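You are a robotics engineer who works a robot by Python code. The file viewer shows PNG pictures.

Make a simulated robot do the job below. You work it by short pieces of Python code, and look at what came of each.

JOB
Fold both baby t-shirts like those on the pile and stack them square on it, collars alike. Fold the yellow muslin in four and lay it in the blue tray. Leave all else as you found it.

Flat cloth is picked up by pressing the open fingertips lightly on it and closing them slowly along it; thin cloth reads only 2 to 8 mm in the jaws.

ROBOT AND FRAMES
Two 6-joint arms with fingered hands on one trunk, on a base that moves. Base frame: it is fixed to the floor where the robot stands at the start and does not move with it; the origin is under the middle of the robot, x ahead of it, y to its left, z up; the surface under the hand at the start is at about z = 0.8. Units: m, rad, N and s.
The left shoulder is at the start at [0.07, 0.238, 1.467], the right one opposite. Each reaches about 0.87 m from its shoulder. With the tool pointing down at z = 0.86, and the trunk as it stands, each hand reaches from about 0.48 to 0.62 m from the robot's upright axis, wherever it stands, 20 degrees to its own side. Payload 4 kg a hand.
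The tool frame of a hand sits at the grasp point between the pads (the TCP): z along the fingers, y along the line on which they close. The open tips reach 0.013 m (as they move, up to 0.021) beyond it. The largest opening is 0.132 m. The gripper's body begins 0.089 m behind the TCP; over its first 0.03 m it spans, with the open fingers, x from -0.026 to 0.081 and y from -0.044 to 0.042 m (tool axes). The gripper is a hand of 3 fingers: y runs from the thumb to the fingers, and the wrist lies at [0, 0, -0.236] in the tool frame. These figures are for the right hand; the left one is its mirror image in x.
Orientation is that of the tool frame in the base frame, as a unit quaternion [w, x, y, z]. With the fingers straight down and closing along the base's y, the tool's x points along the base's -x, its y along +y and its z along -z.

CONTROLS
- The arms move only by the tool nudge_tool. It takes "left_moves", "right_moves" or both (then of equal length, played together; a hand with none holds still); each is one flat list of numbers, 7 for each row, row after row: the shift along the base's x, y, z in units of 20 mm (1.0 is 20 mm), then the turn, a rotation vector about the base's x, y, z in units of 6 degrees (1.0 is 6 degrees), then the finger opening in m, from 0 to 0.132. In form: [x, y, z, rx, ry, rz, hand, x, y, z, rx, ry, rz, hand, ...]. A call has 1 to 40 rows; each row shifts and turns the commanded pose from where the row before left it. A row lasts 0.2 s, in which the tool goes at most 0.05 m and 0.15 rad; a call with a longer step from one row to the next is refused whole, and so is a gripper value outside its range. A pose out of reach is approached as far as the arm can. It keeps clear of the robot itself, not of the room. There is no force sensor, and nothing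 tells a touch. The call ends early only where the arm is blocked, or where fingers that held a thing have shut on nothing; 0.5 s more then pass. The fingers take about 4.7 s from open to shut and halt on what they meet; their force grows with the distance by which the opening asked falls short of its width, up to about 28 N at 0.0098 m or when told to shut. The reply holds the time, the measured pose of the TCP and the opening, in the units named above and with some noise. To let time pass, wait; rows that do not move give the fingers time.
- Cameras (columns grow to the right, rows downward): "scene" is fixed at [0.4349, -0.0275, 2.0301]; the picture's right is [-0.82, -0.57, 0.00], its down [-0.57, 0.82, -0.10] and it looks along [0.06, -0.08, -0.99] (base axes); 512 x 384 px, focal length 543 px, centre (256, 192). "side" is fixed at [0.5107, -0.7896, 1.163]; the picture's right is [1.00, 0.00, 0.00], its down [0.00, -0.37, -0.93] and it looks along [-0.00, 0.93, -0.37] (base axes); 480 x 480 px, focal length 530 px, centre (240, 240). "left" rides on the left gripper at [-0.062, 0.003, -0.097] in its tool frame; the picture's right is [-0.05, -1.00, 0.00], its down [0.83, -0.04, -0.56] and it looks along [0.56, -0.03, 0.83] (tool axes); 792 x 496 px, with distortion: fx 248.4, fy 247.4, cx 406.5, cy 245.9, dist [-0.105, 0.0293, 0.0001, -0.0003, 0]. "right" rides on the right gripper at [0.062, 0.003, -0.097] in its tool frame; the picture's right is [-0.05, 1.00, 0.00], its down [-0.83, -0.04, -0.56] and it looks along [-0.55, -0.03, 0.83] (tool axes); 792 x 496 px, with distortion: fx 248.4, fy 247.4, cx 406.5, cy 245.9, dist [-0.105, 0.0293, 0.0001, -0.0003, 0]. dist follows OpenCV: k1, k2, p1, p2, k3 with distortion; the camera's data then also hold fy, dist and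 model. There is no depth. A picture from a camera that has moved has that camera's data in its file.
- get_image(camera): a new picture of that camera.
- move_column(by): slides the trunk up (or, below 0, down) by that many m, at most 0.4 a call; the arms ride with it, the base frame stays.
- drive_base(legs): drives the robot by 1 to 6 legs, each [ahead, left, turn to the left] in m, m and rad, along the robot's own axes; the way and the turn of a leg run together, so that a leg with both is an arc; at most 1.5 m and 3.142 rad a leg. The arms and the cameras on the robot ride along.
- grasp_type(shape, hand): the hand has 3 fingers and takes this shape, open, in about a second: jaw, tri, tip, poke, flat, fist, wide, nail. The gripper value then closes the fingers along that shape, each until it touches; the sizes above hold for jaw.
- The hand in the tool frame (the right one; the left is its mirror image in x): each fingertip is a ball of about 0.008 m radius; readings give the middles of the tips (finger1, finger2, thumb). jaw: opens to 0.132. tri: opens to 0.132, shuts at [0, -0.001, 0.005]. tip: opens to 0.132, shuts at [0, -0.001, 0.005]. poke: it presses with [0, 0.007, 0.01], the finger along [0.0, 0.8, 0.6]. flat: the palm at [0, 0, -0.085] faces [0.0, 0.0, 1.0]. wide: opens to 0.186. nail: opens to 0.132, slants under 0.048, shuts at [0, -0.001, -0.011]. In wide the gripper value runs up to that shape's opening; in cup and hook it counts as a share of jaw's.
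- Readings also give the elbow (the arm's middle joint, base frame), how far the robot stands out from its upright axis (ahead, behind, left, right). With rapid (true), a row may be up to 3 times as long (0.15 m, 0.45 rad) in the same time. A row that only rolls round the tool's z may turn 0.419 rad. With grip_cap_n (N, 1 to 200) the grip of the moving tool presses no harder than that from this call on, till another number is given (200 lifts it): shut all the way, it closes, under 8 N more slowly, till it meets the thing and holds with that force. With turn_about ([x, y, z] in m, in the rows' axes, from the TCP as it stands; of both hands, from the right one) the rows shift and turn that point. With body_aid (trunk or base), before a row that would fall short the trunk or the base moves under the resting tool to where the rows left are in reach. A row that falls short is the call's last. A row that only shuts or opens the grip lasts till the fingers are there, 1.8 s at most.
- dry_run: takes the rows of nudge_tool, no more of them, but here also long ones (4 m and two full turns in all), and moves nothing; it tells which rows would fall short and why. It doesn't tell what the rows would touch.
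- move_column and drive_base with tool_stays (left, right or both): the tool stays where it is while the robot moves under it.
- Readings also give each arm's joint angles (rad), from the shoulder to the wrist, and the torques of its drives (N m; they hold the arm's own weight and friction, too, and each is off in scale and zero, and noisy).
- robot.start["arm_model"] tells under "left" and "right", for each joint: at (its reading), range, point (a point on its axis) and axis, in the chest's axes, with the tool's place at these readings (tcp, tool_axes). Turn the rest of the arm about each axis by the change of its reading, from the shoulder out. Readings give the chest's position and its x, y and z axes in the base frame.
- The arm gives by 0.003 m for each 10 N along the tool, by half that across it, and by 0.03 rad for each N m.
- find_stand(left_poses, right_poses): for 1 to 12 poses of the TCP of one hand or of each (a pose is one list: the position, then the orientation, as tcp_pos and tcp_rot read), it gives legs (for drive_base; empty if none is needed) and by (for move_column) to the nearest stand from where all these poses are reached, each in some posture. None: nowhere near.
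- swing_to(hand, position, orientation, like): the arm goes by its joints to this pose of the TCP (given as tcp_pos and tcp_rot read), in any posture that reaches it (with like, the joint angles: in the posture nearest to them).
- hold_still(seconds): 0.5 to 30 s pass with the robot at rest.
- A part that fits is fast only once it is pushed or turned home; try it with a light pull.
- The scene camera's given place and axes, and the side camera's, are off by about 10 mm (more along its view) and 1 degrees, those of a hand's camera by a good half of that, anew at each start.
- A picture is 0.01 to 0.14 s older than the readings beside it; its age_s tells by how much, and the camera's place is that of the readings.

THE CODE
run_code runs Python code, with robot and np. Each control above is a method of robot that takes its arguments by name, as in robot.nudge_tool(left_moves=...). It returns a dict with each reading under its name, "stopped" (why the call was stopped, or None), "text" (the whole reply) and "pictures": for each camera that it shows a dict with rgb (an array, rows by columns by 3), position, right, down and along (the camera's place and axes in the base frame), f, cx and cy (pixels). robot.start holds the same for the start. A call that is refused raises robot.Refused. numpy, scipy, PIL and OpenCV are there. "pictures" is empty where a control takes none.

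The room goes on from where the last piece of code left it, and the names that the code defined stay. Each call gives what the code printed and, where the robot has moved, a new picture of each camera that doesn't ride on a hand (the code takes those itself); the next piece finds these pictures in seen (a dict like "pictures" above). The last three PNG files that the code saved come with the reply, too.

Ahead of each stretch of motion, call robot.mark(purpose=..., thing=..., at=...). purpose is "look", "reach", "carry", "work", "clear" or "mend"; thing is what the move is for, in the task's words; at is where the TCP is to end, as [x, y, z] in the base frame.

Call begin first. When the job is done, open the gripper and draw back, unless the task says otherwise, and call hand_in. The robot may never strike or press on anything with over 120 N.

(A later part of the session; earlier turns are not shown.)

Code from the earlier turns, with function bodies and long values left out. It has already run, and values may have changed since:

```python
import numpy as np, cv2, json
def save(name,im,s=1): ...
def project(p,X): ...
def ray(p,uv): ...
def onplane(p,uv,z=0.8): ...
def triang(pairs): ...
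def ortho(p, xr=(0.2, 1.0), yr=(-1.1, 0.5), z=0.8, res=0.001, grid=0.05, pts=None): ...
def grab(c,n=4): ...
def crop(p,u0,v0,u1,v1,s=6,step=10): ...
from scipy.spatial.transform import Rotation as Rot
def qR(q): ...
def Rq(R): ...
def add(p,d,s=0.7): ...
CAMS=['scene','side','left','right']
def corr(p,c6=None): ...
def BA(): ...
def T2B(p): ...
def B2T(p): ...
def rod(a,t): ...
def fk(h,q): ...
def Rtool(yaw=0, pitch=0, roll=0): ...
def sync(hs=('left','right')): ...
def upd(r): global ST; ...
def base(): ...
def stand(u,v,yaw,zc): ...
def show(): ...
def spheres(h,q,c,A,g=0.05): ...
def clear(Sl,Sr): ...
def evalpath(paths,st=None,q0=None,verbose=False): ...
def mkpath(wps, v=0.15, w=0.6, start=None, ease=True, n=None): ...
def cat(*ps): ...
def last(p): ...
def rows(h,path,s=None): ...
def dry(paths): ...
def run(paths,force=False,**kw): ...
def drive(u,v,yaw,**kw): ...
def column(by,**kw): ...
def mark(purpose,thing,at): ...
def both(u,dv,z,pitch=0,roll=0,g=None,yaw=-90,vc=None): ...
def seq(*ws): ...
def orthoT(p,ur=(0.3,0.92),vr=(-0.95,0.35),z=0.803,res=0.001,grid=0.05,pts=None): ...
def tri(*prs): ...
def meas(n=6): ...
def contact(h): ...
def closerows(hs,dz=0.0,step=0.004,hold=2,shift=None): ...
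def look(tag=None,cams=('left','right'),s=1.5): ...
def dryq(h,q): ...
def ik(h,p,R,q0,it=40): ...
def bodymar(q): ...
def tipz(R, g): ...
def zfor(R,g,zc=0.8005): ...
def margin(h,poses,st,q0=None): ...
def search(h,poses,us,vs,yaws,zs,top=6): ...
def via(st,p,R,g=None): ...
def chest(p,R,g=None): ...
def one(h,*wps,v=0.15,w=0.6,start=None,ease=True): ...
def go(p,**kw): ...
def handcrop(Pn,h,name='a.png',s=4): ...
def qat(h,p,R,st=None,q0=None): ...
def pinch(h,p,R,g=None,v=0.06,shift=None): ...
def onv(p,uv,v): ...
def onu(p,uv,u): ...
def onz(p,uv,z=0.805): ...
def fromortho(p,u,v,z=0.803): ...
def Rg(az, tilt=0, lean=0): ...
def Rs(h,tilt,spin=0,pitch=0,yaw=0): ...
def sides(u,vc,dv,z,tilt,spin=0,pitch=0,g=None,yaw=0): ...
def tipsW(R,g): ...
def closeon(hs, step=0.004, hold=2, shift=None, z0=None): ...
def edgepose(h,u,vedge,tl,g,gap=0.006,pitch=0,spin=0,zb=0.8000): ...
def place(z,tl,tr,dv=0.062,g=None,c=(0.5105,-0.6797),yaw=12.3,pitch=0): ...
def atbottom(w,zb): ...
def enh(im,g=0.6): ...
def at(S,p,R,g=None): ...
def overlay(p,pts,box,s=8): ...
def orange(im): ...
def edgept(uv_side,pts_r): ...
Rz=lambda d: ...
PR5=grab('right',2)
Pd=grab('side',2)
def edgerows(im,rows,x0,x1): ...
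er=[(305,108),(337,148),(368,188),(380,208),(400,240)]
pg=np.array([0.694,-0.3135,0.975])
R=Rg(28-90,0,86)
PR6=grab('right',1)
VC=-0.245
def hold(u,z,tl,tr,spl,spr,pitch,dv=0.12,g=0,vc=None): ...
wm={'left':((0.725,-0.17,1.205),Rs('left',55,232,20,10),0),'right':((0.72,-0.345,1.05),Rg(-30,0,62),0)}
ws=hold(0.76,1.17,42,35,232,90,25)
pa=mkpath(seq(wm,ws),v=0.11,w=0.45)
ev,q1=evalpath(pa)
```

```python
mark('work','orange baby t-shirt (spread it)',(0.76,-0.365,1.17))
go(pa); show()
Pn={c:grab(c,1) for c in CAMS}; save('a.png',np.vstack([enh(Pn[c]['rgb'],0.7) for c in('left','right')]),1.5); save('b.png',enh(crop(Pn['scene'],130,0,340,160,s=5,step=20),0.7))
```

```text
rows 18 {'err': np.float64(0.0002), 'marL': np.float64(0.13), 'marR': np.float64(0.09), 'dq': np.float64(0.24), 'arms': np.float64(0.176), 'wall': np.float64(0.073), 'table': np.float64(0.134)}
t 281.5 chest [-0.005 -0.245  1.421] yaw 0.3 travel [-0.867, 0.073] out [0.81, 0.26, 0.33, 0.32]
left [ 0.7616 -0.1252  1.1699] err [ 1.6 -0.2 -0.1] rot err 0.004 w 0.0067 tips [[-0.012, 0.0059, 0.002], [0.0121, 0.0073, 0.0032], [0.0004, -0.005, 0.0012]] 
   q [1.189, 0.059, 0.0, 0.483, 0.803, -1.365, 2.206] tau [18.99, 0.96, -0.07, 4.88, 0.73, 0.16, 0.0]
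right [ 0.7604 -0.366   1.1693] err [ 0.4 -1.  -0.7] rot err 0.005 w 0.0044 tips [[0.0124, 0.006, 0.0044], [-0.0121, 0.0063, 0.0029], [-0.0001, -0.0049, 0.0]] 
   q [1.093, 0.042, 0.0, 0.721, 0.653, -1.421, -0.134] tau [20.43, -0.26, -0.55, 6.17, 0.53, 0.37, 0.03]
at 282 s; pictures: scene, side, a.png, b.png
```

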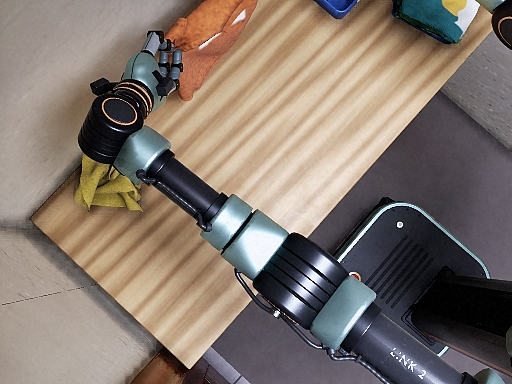

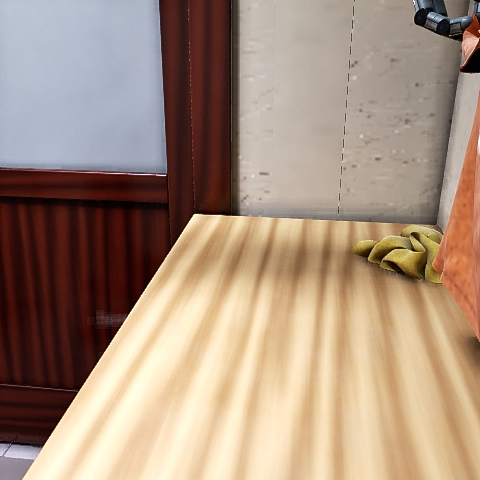

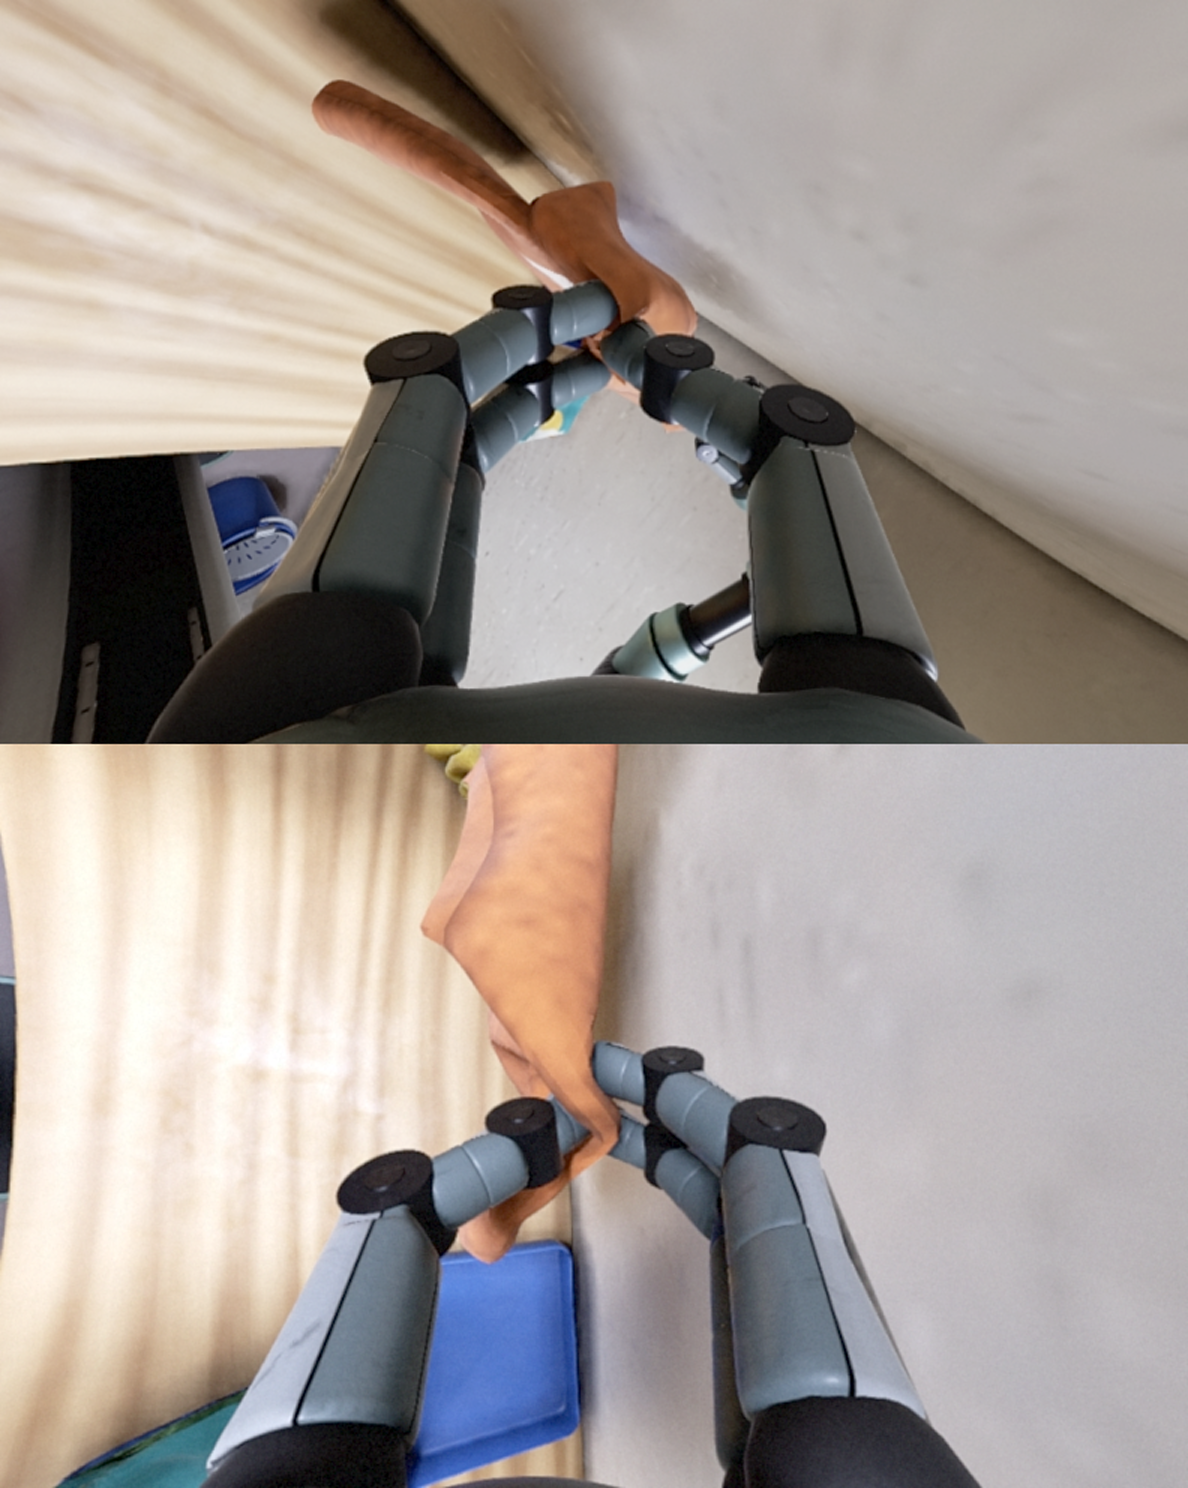

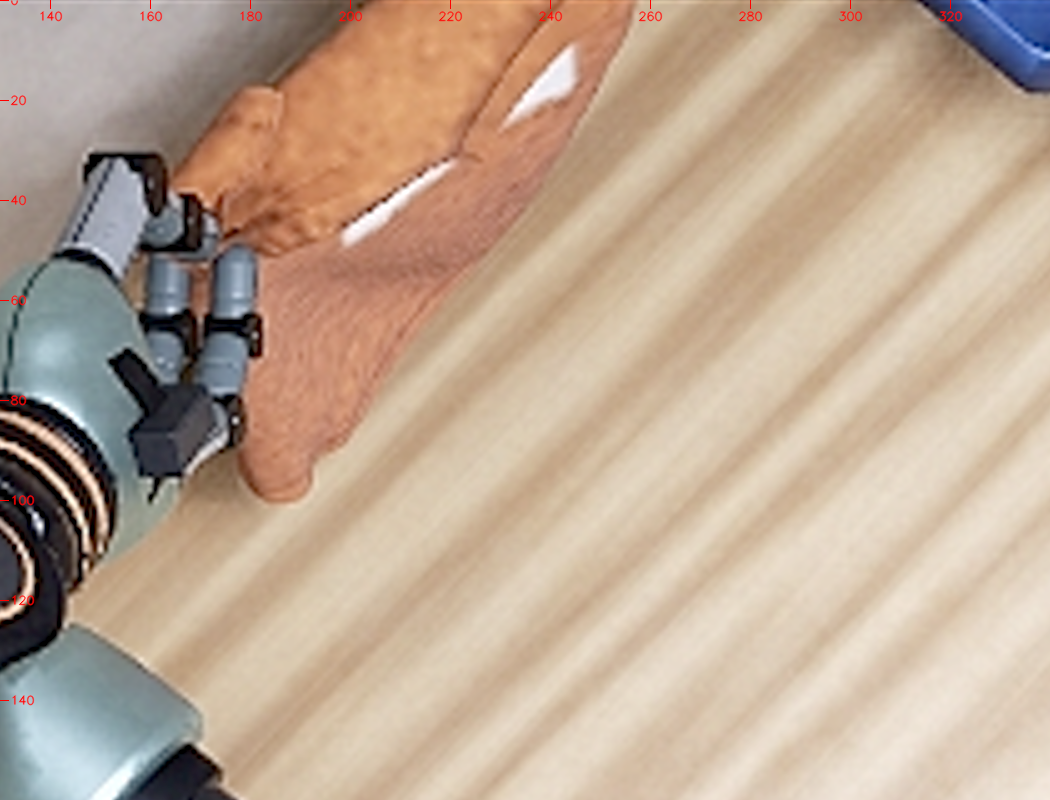

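```python
def hold2(u,z,Rl,Rr,dv=0.12,g=0):
    return {'left':(np.array([u,VC+dv,z]),Rl,g),'right':(np.array([u,VC-dv,z]),Rr,g)}
for pi_,ro in[(30,35),(40,35),(35,42),(45,40)]:
    R=Rtool(-90,pi_,ro)@Rot.from_euler('z',-20,degrees=True).as_matrix()
    print(pi_,ro,qat('right',(0.43,-0.365,0.825),R),np.round(tipsW(R,0),3).tolist())
print(np.round(tipsW(Rs('right',38,65,32),0),3),qat('right',(0.43,-0.365,0.825),Rs('right',38,65,32)))
print(np.round(tipsW(Rs('left',45,205,18),0),3),qat('left',(0.43,-0.125,0.825),Rs('left',45,205,18)))
w=[hold2(0.758,1.125,Rs('left',42,232,25),Rs('right',35,90,25)),
   hold2(0.69,1.055,Rs('left',42,228,24),Rs('right',35,86,27)),
   hold2(0.56,0.94,Rs('left',43,218,21),Rs('right',36,77,30)),
   hold2(0.465,0.862,Rs('left',45,208,18),Rs('right',38,68,32)),
   hold2(0.432,0.83,Rs('left',45,205,18),Rs('right',38,65,32))]
pa=mkpath(seq(*w),v=0.14,w=0.5); print(len(pa['left']),evalpath(pa)); print(dry(pa))
```

```text
30 35 (array([-0.24,  0.01,  0.  ,  1.55,  0.73, -0.84, -0.54]), 0.0001, -0.04) [[0.005, 0.013, 0.006], [0.013, -0.008, -0.004], [-0.005, 0.002, -0.008]]
40 35 (array([-0.32, -0.03,  0.  ,  1.55,  0.83, -0.61, -0.68]), 0.0, -0.11) [[0.006, 0.012, 0.007], [0.012, -0.009, -0.002], [-0.004, 0.002, -0.009]]
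35 42 (array([-0.26,  0.04,  0.  ,  1.49,  1.01, -0.73, -0.7 ]), 0.0, -0.01) [[0.006, 0.012, 0.008], [0.012, -0.008, -0.004], [-0.005, 0.003, -0.008]]
45 40 (array([-0.33, -0.02,  0.  ,  1.49,  1.12, -0.52, -0.89]), 0.0001, -0.11) [[0.006, 0.011, 0.008], [0.012, -0.01, -0.002], [-0.003, 0.003, -0.009]]
[[-0.001  0.014  0.005]
 [ 0.015 -0.003 -0.001]
 [-0.004 -0.001 -0.009]] (array([-0.17,  0.08,  0.  ,  1.46,  0.95, -0.94, -1.05]), 0.0001, 0.07)
[[-0.012 -0.002 -0.009]
 [ 0.011  0.005 -0.009]
 [ 0.003 -0.009  0.004]] (array([-0.02,  0.11,  0.  ,  1.3 ,  0.99, -1.19,  1.53]), 0.0, 0.15)
19 ({'err': np.float64(0.0002), 'marL': np.float64(0.15), 'marR': np.float64(0.07), 'dq': np.float64(0.28), 'arms': np.float64(0.199), 'wall': np.float64(0.073), 'table': np.float64(0.054)}, {'left': array([-0.01689073,  0.10924269,  0.        ,  1.31806172,  0.98766783,
       -1.19558949,  1.5473089 ]), 'right': array([-0.17308111,  0.0796193 ,  0.        ,  1.47362546,  0.94060566,
       -0.95151824, -1.030749  ])})
every row is in reach
left fingertips at the last pose, as now bent (base frame): [[0.425, -0.17, 0.823], [0.401, -0.174, 0.823], [0.414, -0.178, 0.833]]
right fingertips at the last pose, as now bent (base frame): [[0.386, -0.4, 0.834], [0.399, -0.42, 0.829], [0.384, -0.415, 0.827]]
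at 282 s; pictures: scene, side
```

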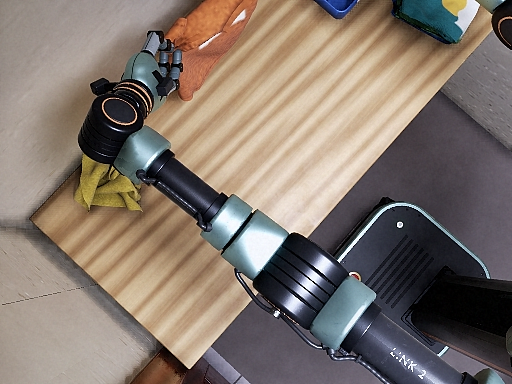

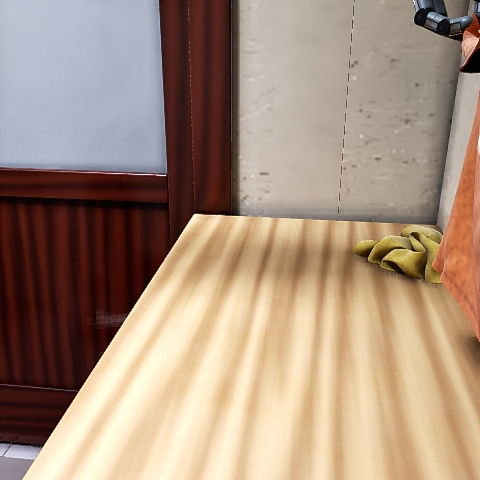

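```python
mark('work','orange baby t-shirt (lay it face down)',(0.435,-0.365,0.825))
pa=mkpath(seq(*w[:4]),v=0.14,w=0.5); go(pa); show()
Pn={c:grab(c,1) for c in CAMS}; save('a.png',np.vstack([enh(Pn[c]['rgb'],0.8) for c in('left','right')]),1.5); save('b.png',orthoT(Pn['scene'],(0.33,0.9),(-0.55,0.05),0.81,0.0007,0.05)); save('c.png',Pn['side']['rgb'],2)
```

```text
rows 17 {'err': np.float64(0.0002), 'marL': np.float64(0.18), 'marR': np.float64(0.1), 'dq': np.float64(0.28), 'arms': np.float64(0.199), 'wall': np.float64(0.073), 'table': np.float64(0.086)}
t 286.6 chest [-0.008 -0.245  1.421] yaw 0.3 travel [-0.867, 0.073] out [0.53, 0.26, 0.34, 0.33]
left [ 0.4638 -0.1251  0.8622] err [-1.2 -0.1  0.2] rot err 0.004 w 0.0067 tips [[-0.012, 0.0059, 0.002], [0.0121, 0.0073, 0.0032], [0.0004, -0.005, 0.0012]] 
   q [0.054, 0.11, 0.0, 1.346, 0.958, -1.26, 1.684] tau [7.99, 1.93, -0.28, 4.46, 0.78, 0.01, 0.01]
right [ 0.4655 -0.3657  0.862 ] err [ 0.5 -0.7  0. ] rot err 0.002 w 0.0042 tips [[0.0125, 0.0047, 0.0027], [-0.0117, 0.0057, 0.0039], [-0.0001, -0.0049, 0.0]] 
   q [-0.101, 0.084, 0.0, 1.511, 0.888, -1.026, -0.88] tau [6.16, 0.21, -0.25, 6.4, 0.54, 0.14, 0.09]
at 287 s; pictures: scene, side, a.png, b.png, c.png
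```

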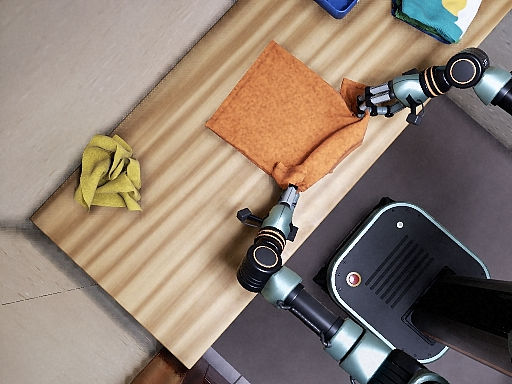

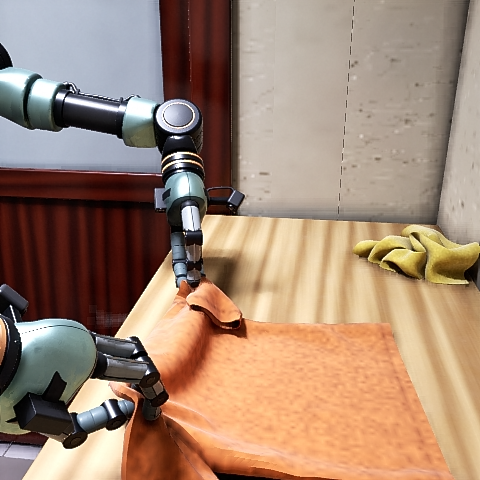

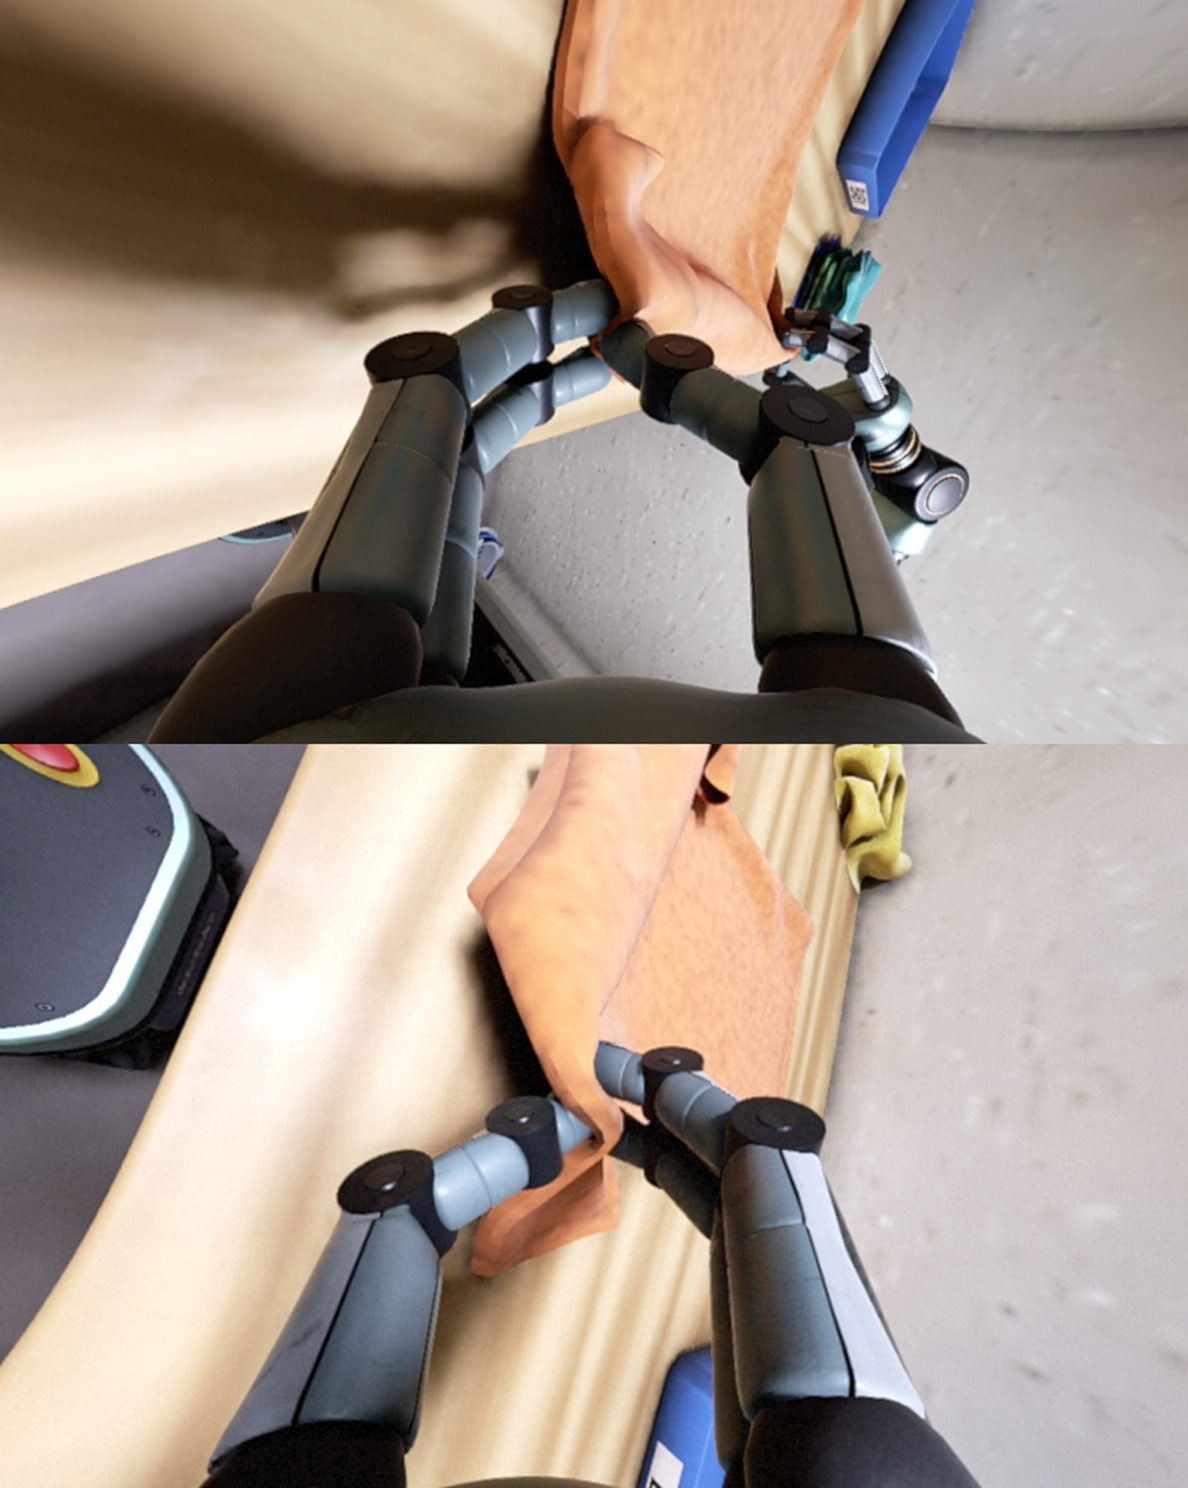

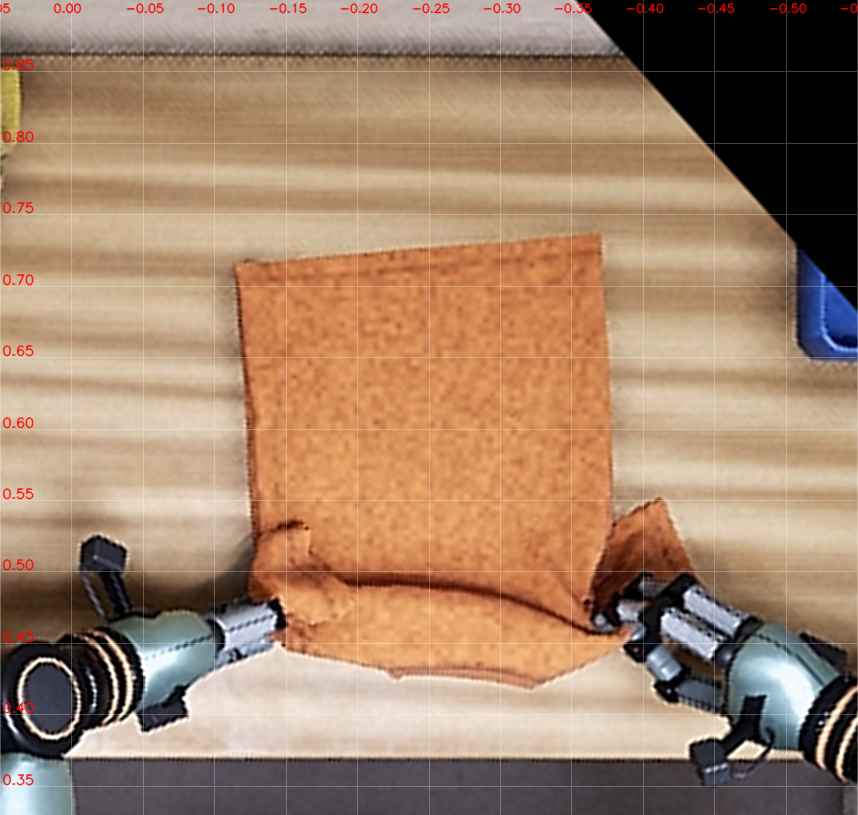

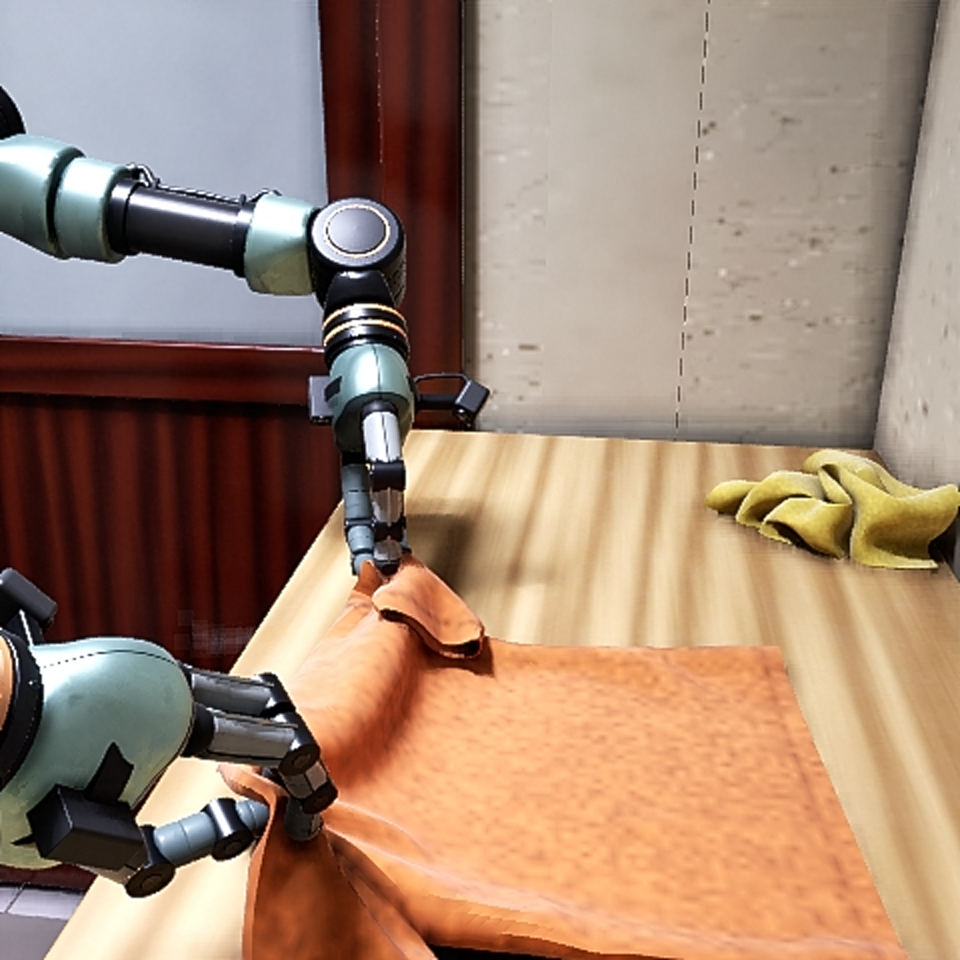

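```python
wl=atbottom({'left':(np.array([0.438,-0.120,0]),Rs('left',45,205,18),0),'right':(np.array([0.436,-0.371,0]),Rs('right',38,65,32),0)},0.8035)
go(mkpath(seq(wl),v=0.07,w=0.4)); show()
Pn={c:grab(c,1) for c in CAMS}; save('a.png',np.vstack([enh(Pn[c]['rgb'],0.8) for c in('left','right')]),1.5); save('b.png',orthoT(Pn['scene'],(0.33,0.8),(-0.55,0.0),0.81,0.0006,0.05))
```

```text
rows 5 {'err': np.float64(0.0001), 'marL': np.float64(0.17), 'marR': np.float64(0.1), 'dq': np.float64(0.05), 'arms': np.float64(0.201), 'wall': np.float64(0.215), 'table': np.float64(0.045)}
t 288.4 chest [-0.008 -0.245  1.421] yaw 0.3 travel [-0.867, 0.073] out [0.51, 0.26, 0.35, 0.34]
left [ 0.4374 -0.1205  0.8212] err [-0.6 -0.5  0.4] rot err 0.003 w 0.0067 tips [[-0.012, 0.0059, 0.002], [0.0121, 0.0073, 0.0032], [0.0004, -0.005, 0.0012]] 
   q [0.014, 0.115, 0.0, 1.253, 1.004, -1.182, 1.511] tau [7.19, 2.46, -0.02, 4.45, 0.55, -0.02, 0.07]
right [ 0.4366 -0.3713  0.8205] err [ 0.6 -0.3  0. ] rot err 0.002 w 0.0042 tips [[0.0125, 0.0047, 0.0027], [-0.0117, 0.0057, 0.0039], [-0.0001, -0.0049, 0.0]] 
   q [-0.147, 0.091, 0.0, 1.415, 0.972, -0.935, -1.065] tau [4.76, 0.9, -0.43, 6.26, 0.47, 0.13, 0.06]
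at 290 s; pictures: scene, side, a.png, b.png
```

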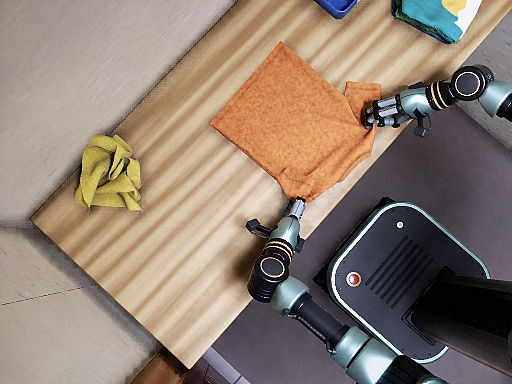

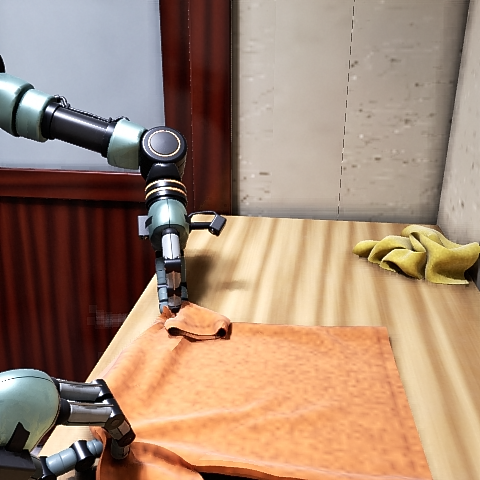

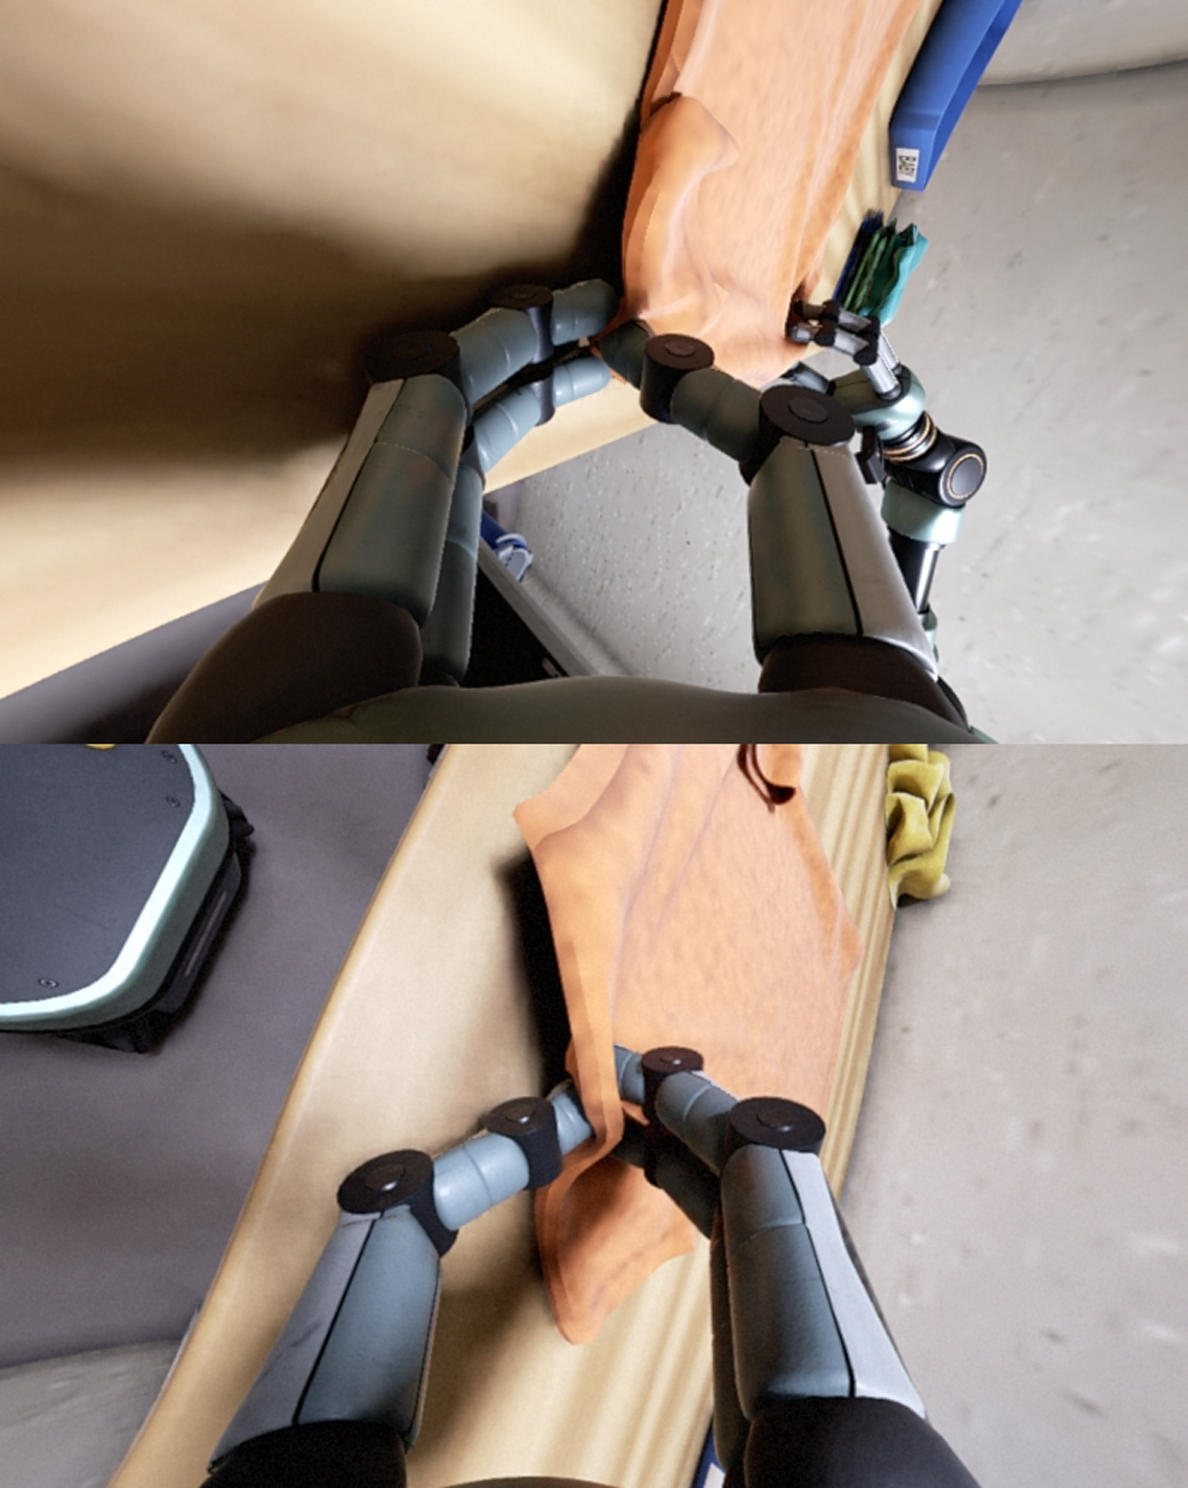

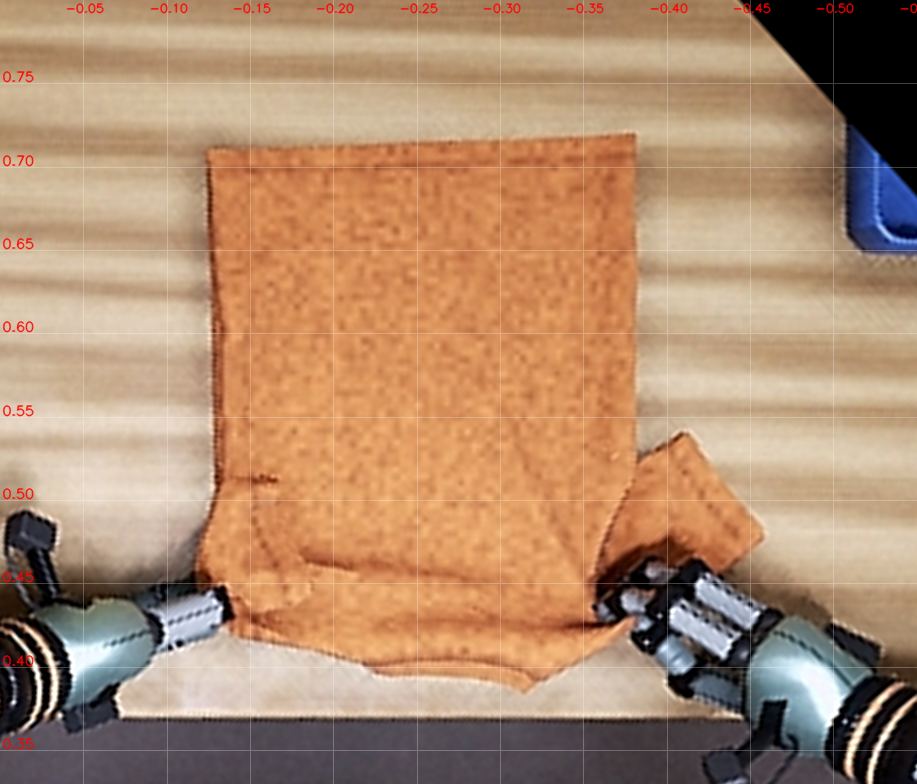

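```python
mark('clear','orange baby t-shirt',(0.40,-0.42,0.87))
r1=atbottom({'left':(np.array([0.436,-0.116,0]),Rs('left',42,205,18),0.014),'right':(np.array([0.434,-0.373,0]),Rs('right',36,65,30),0.014)},0.8035)
r2=atbottom({'left':(np.array([0.424,-0.088,0]),Rs('left',36,200,15),0.026),'right':(np.array([0.408,-0.395,0]),Rs('right',34,65,26),0.026)},0.804)
r3={'left':(np.array([0.42,-0.06,0.875]),Rs('left',28,190,10),0.026),'right':(np.array([0.40,-0.425,0.875]),Rs('right',28,60,15),0.026)}
pa=cat({h:[r1[h]] for h in r1},mkpath(seq(r2,r3),v=0.07,w=0.4,start=r1))
go(pa); show()
Pn={c:grab(c,3) for c in CAMS}; save('a.png',np.vstack([enh(Pn[c]['rgb'],0.8) for c in('left','right')]),1.5); save('b.png',orthoT(Pn['scene'],(0.33,0.8),(-0.55,0.0),0.805,0.0006,0.05)); save('c.png',Pn['side']['rgb'],2)
```

```text
rows 9 {'err': np.float64(0.0002), 'marL': np.float64(0.16), 'marR': np.float64(0.09), 'dq': np.float64(0.08), 'arms': np.float64(0.209), 'wall': np.float64(0.204), 'table': np.float64(0.052)}
t 293.4 chest [-0.008 -0.245  1.421] yaw 0.3 travel [-0.867, 0.073] out [0.5, 0.26, 0.35, 0.36]
left [ 0.4189 -0.0602  0.8755] err [-1.1 -0.2  0.5] rot err 0.005 w 0.0246 tips [[-0.0123, 0.0214, 0.005], [0.0119, 0.0212, 0.0055], [-0.0004, -0.0224, 0.0037]] 
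   q [-0.073, 0.175, 0.0, 1.667, 0.665, -1.429, 1.688] tau [6.24, 4.19, -0.29, 4.36, 0.69, 0.06, 0.03]
right [ 0.4006 -0.4262  0.8753] err [ 0.6 -1.2  0.3] rot err 0.005 w 0.025 tips [[0.0116, 0.0202, 0.005], [-0.0118, 0.021, 0.005], [-0.0002, -0.0219, 0.0043]] 
   q [-0.199, 0.199, 0.0, 1.772, 0.689, -1.311, -0.613] tau [4.11, 2.45, -0.34, 6.32, 0.55, 0.18, 0.15]
at 293 s; pictures: scene, side, a.png, b.png, c.png
```

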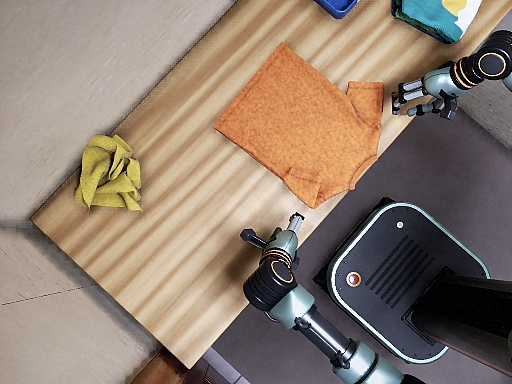

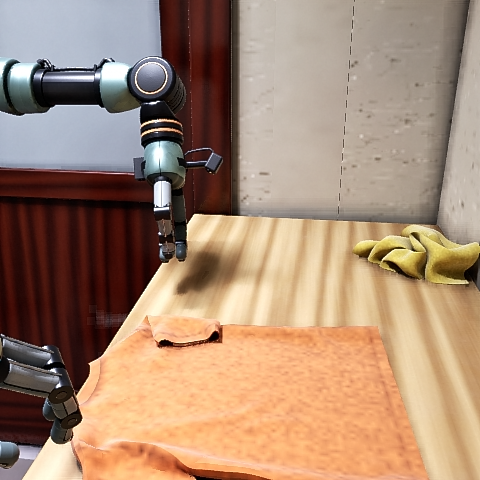

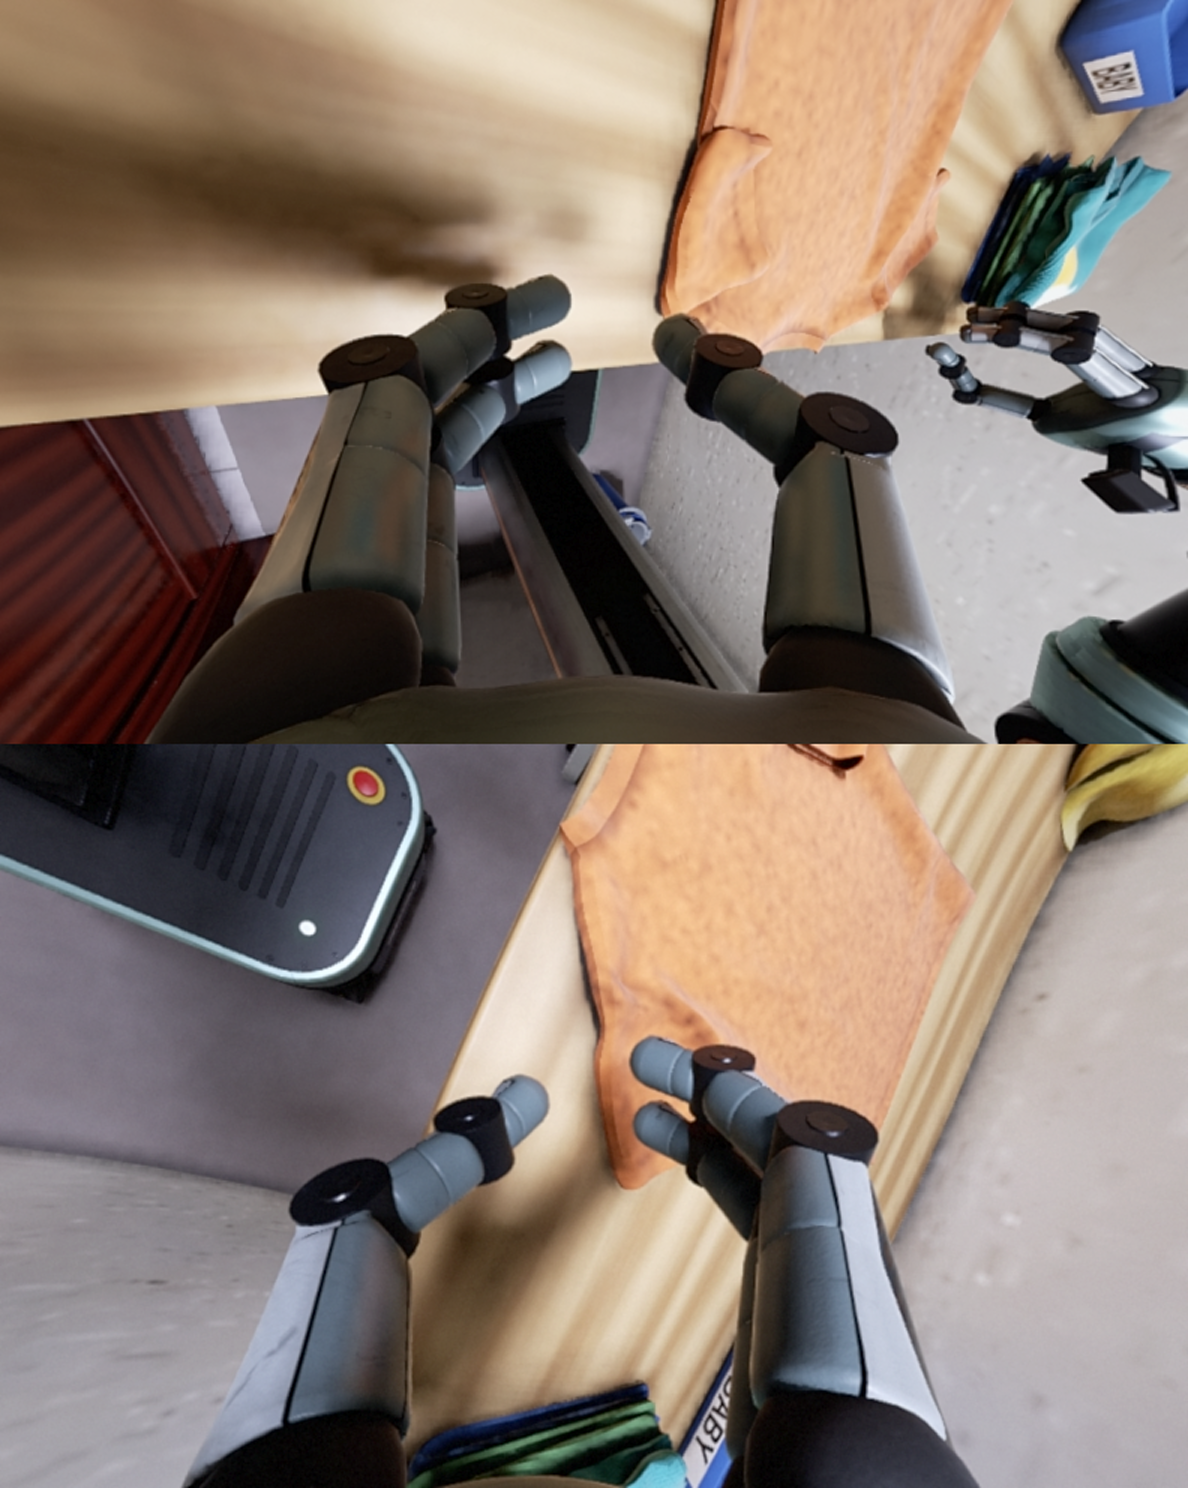

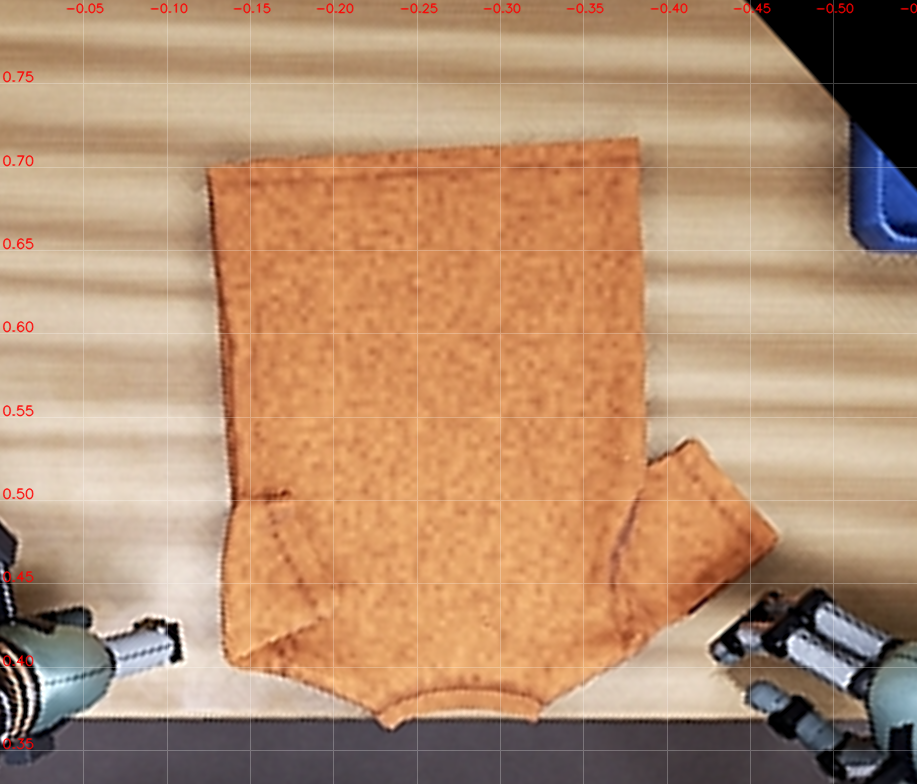

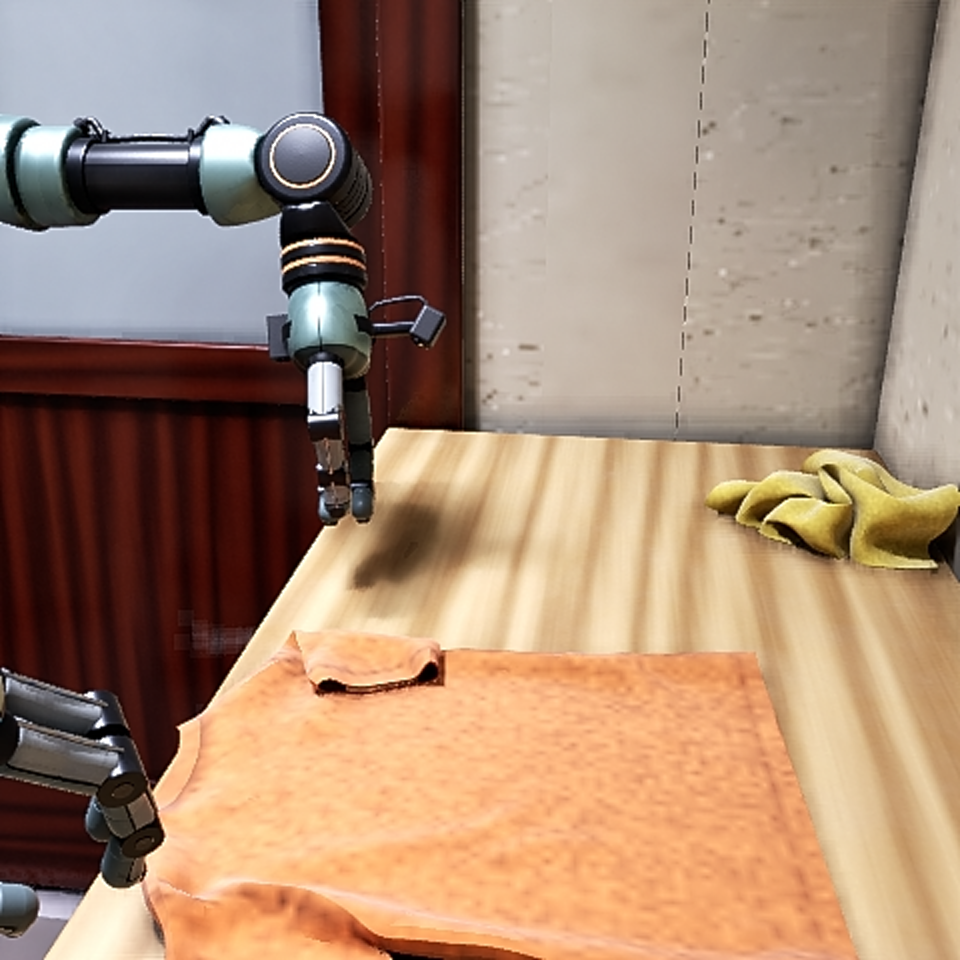

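```python
PF=dict(Pn); Pd=grab('side',8); PLf=grab('left',6); PRf=grab('right',6)
save('a.png',enh(crop(Pd,130,300,240,360,s=10,step=10),1.5))
save('b.png',np.hstack([enh(crop(PLf,430,60,540,230,s=5.5,step=10),1.6),enh(crop(PRf,490,0,600,170,s=5.5,step=10),1.6)]))
poses=[((0.470,-0.178,0.822),Rg(-72,-2)),((0.48,-0.20,0.895),Rg(-75,-15)),((0.488,-0.283,0.832),Rg(-65,-25)),((0.498,-0.431,0.8135),Rg(-50,4,-10)),((0.498,-0.425,0.87),Rg(-50,10,-10)),((0.49,-0.34,0.90),Rg(-85,25)),((0.487,-0.252,0.84),Rg(-120,40))]
for zc in(1.35,1.42):
    out=[]
    for yaw in(0,-8,-15,-22):
        for u in(-0.04,0.0,0.04,0.07):
            for v in(-0.40,-0.44,-0.48,-0.52,-0.56):
                out.append((round(float(margin('left',poses,stand(u,v,yaw,zc))),2),u,v,yaw))
    out.sort(reverse=True); print(zc,out[:14])
```

```text
1.35 [(0.13, -0.04, -0.56, -15), (0.1, -0.04, -0.56, -22), (0.08, 0.0, -0.56, -15), (0.07, 0.0, -0.56, -22), (0.07, -0.04, -0.52, -15), (0.07, -0.04, -0.52, -22), (0.06, 0.0, -0.52, -15), (0.06, 0.0, -0.56, -8), (0.06, -0.04, -0.48, -22), (0.06, -0.04, -0.52, -8), (0.05, 0.04, -0.56, -8), (0.04, 0.04, -0.56, -15), (0.03, 0.07, -0.56, -15), (0.03, 0.04, -0.52, -15)]
1.42 [(0.28, 0.0, -0.56, -22), (0.25, 0.04, -0.56, -22), (0.25, 0.0, -0.52, -22), (0.25, -0.04, -0.48, -22), (0.24, 0.07, -0.56, -22), (0.2, 0.04, -0.52, -22), (0.18, 0.04, -0.56, -15), (0.18, 0.0, -0.48, -22), (0.18, -0.04, -0.44, -22), (0.16, 0.07, -0.52, -22), (0.16, 0.0, -0.52, -15), (0.14, 0.07, -0.56, -15), (0.13, 0.0, -0.56, -15), (0.12, -0.04, -0.4, -22)]
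at 293 s; pictures: a.png, b.png
```

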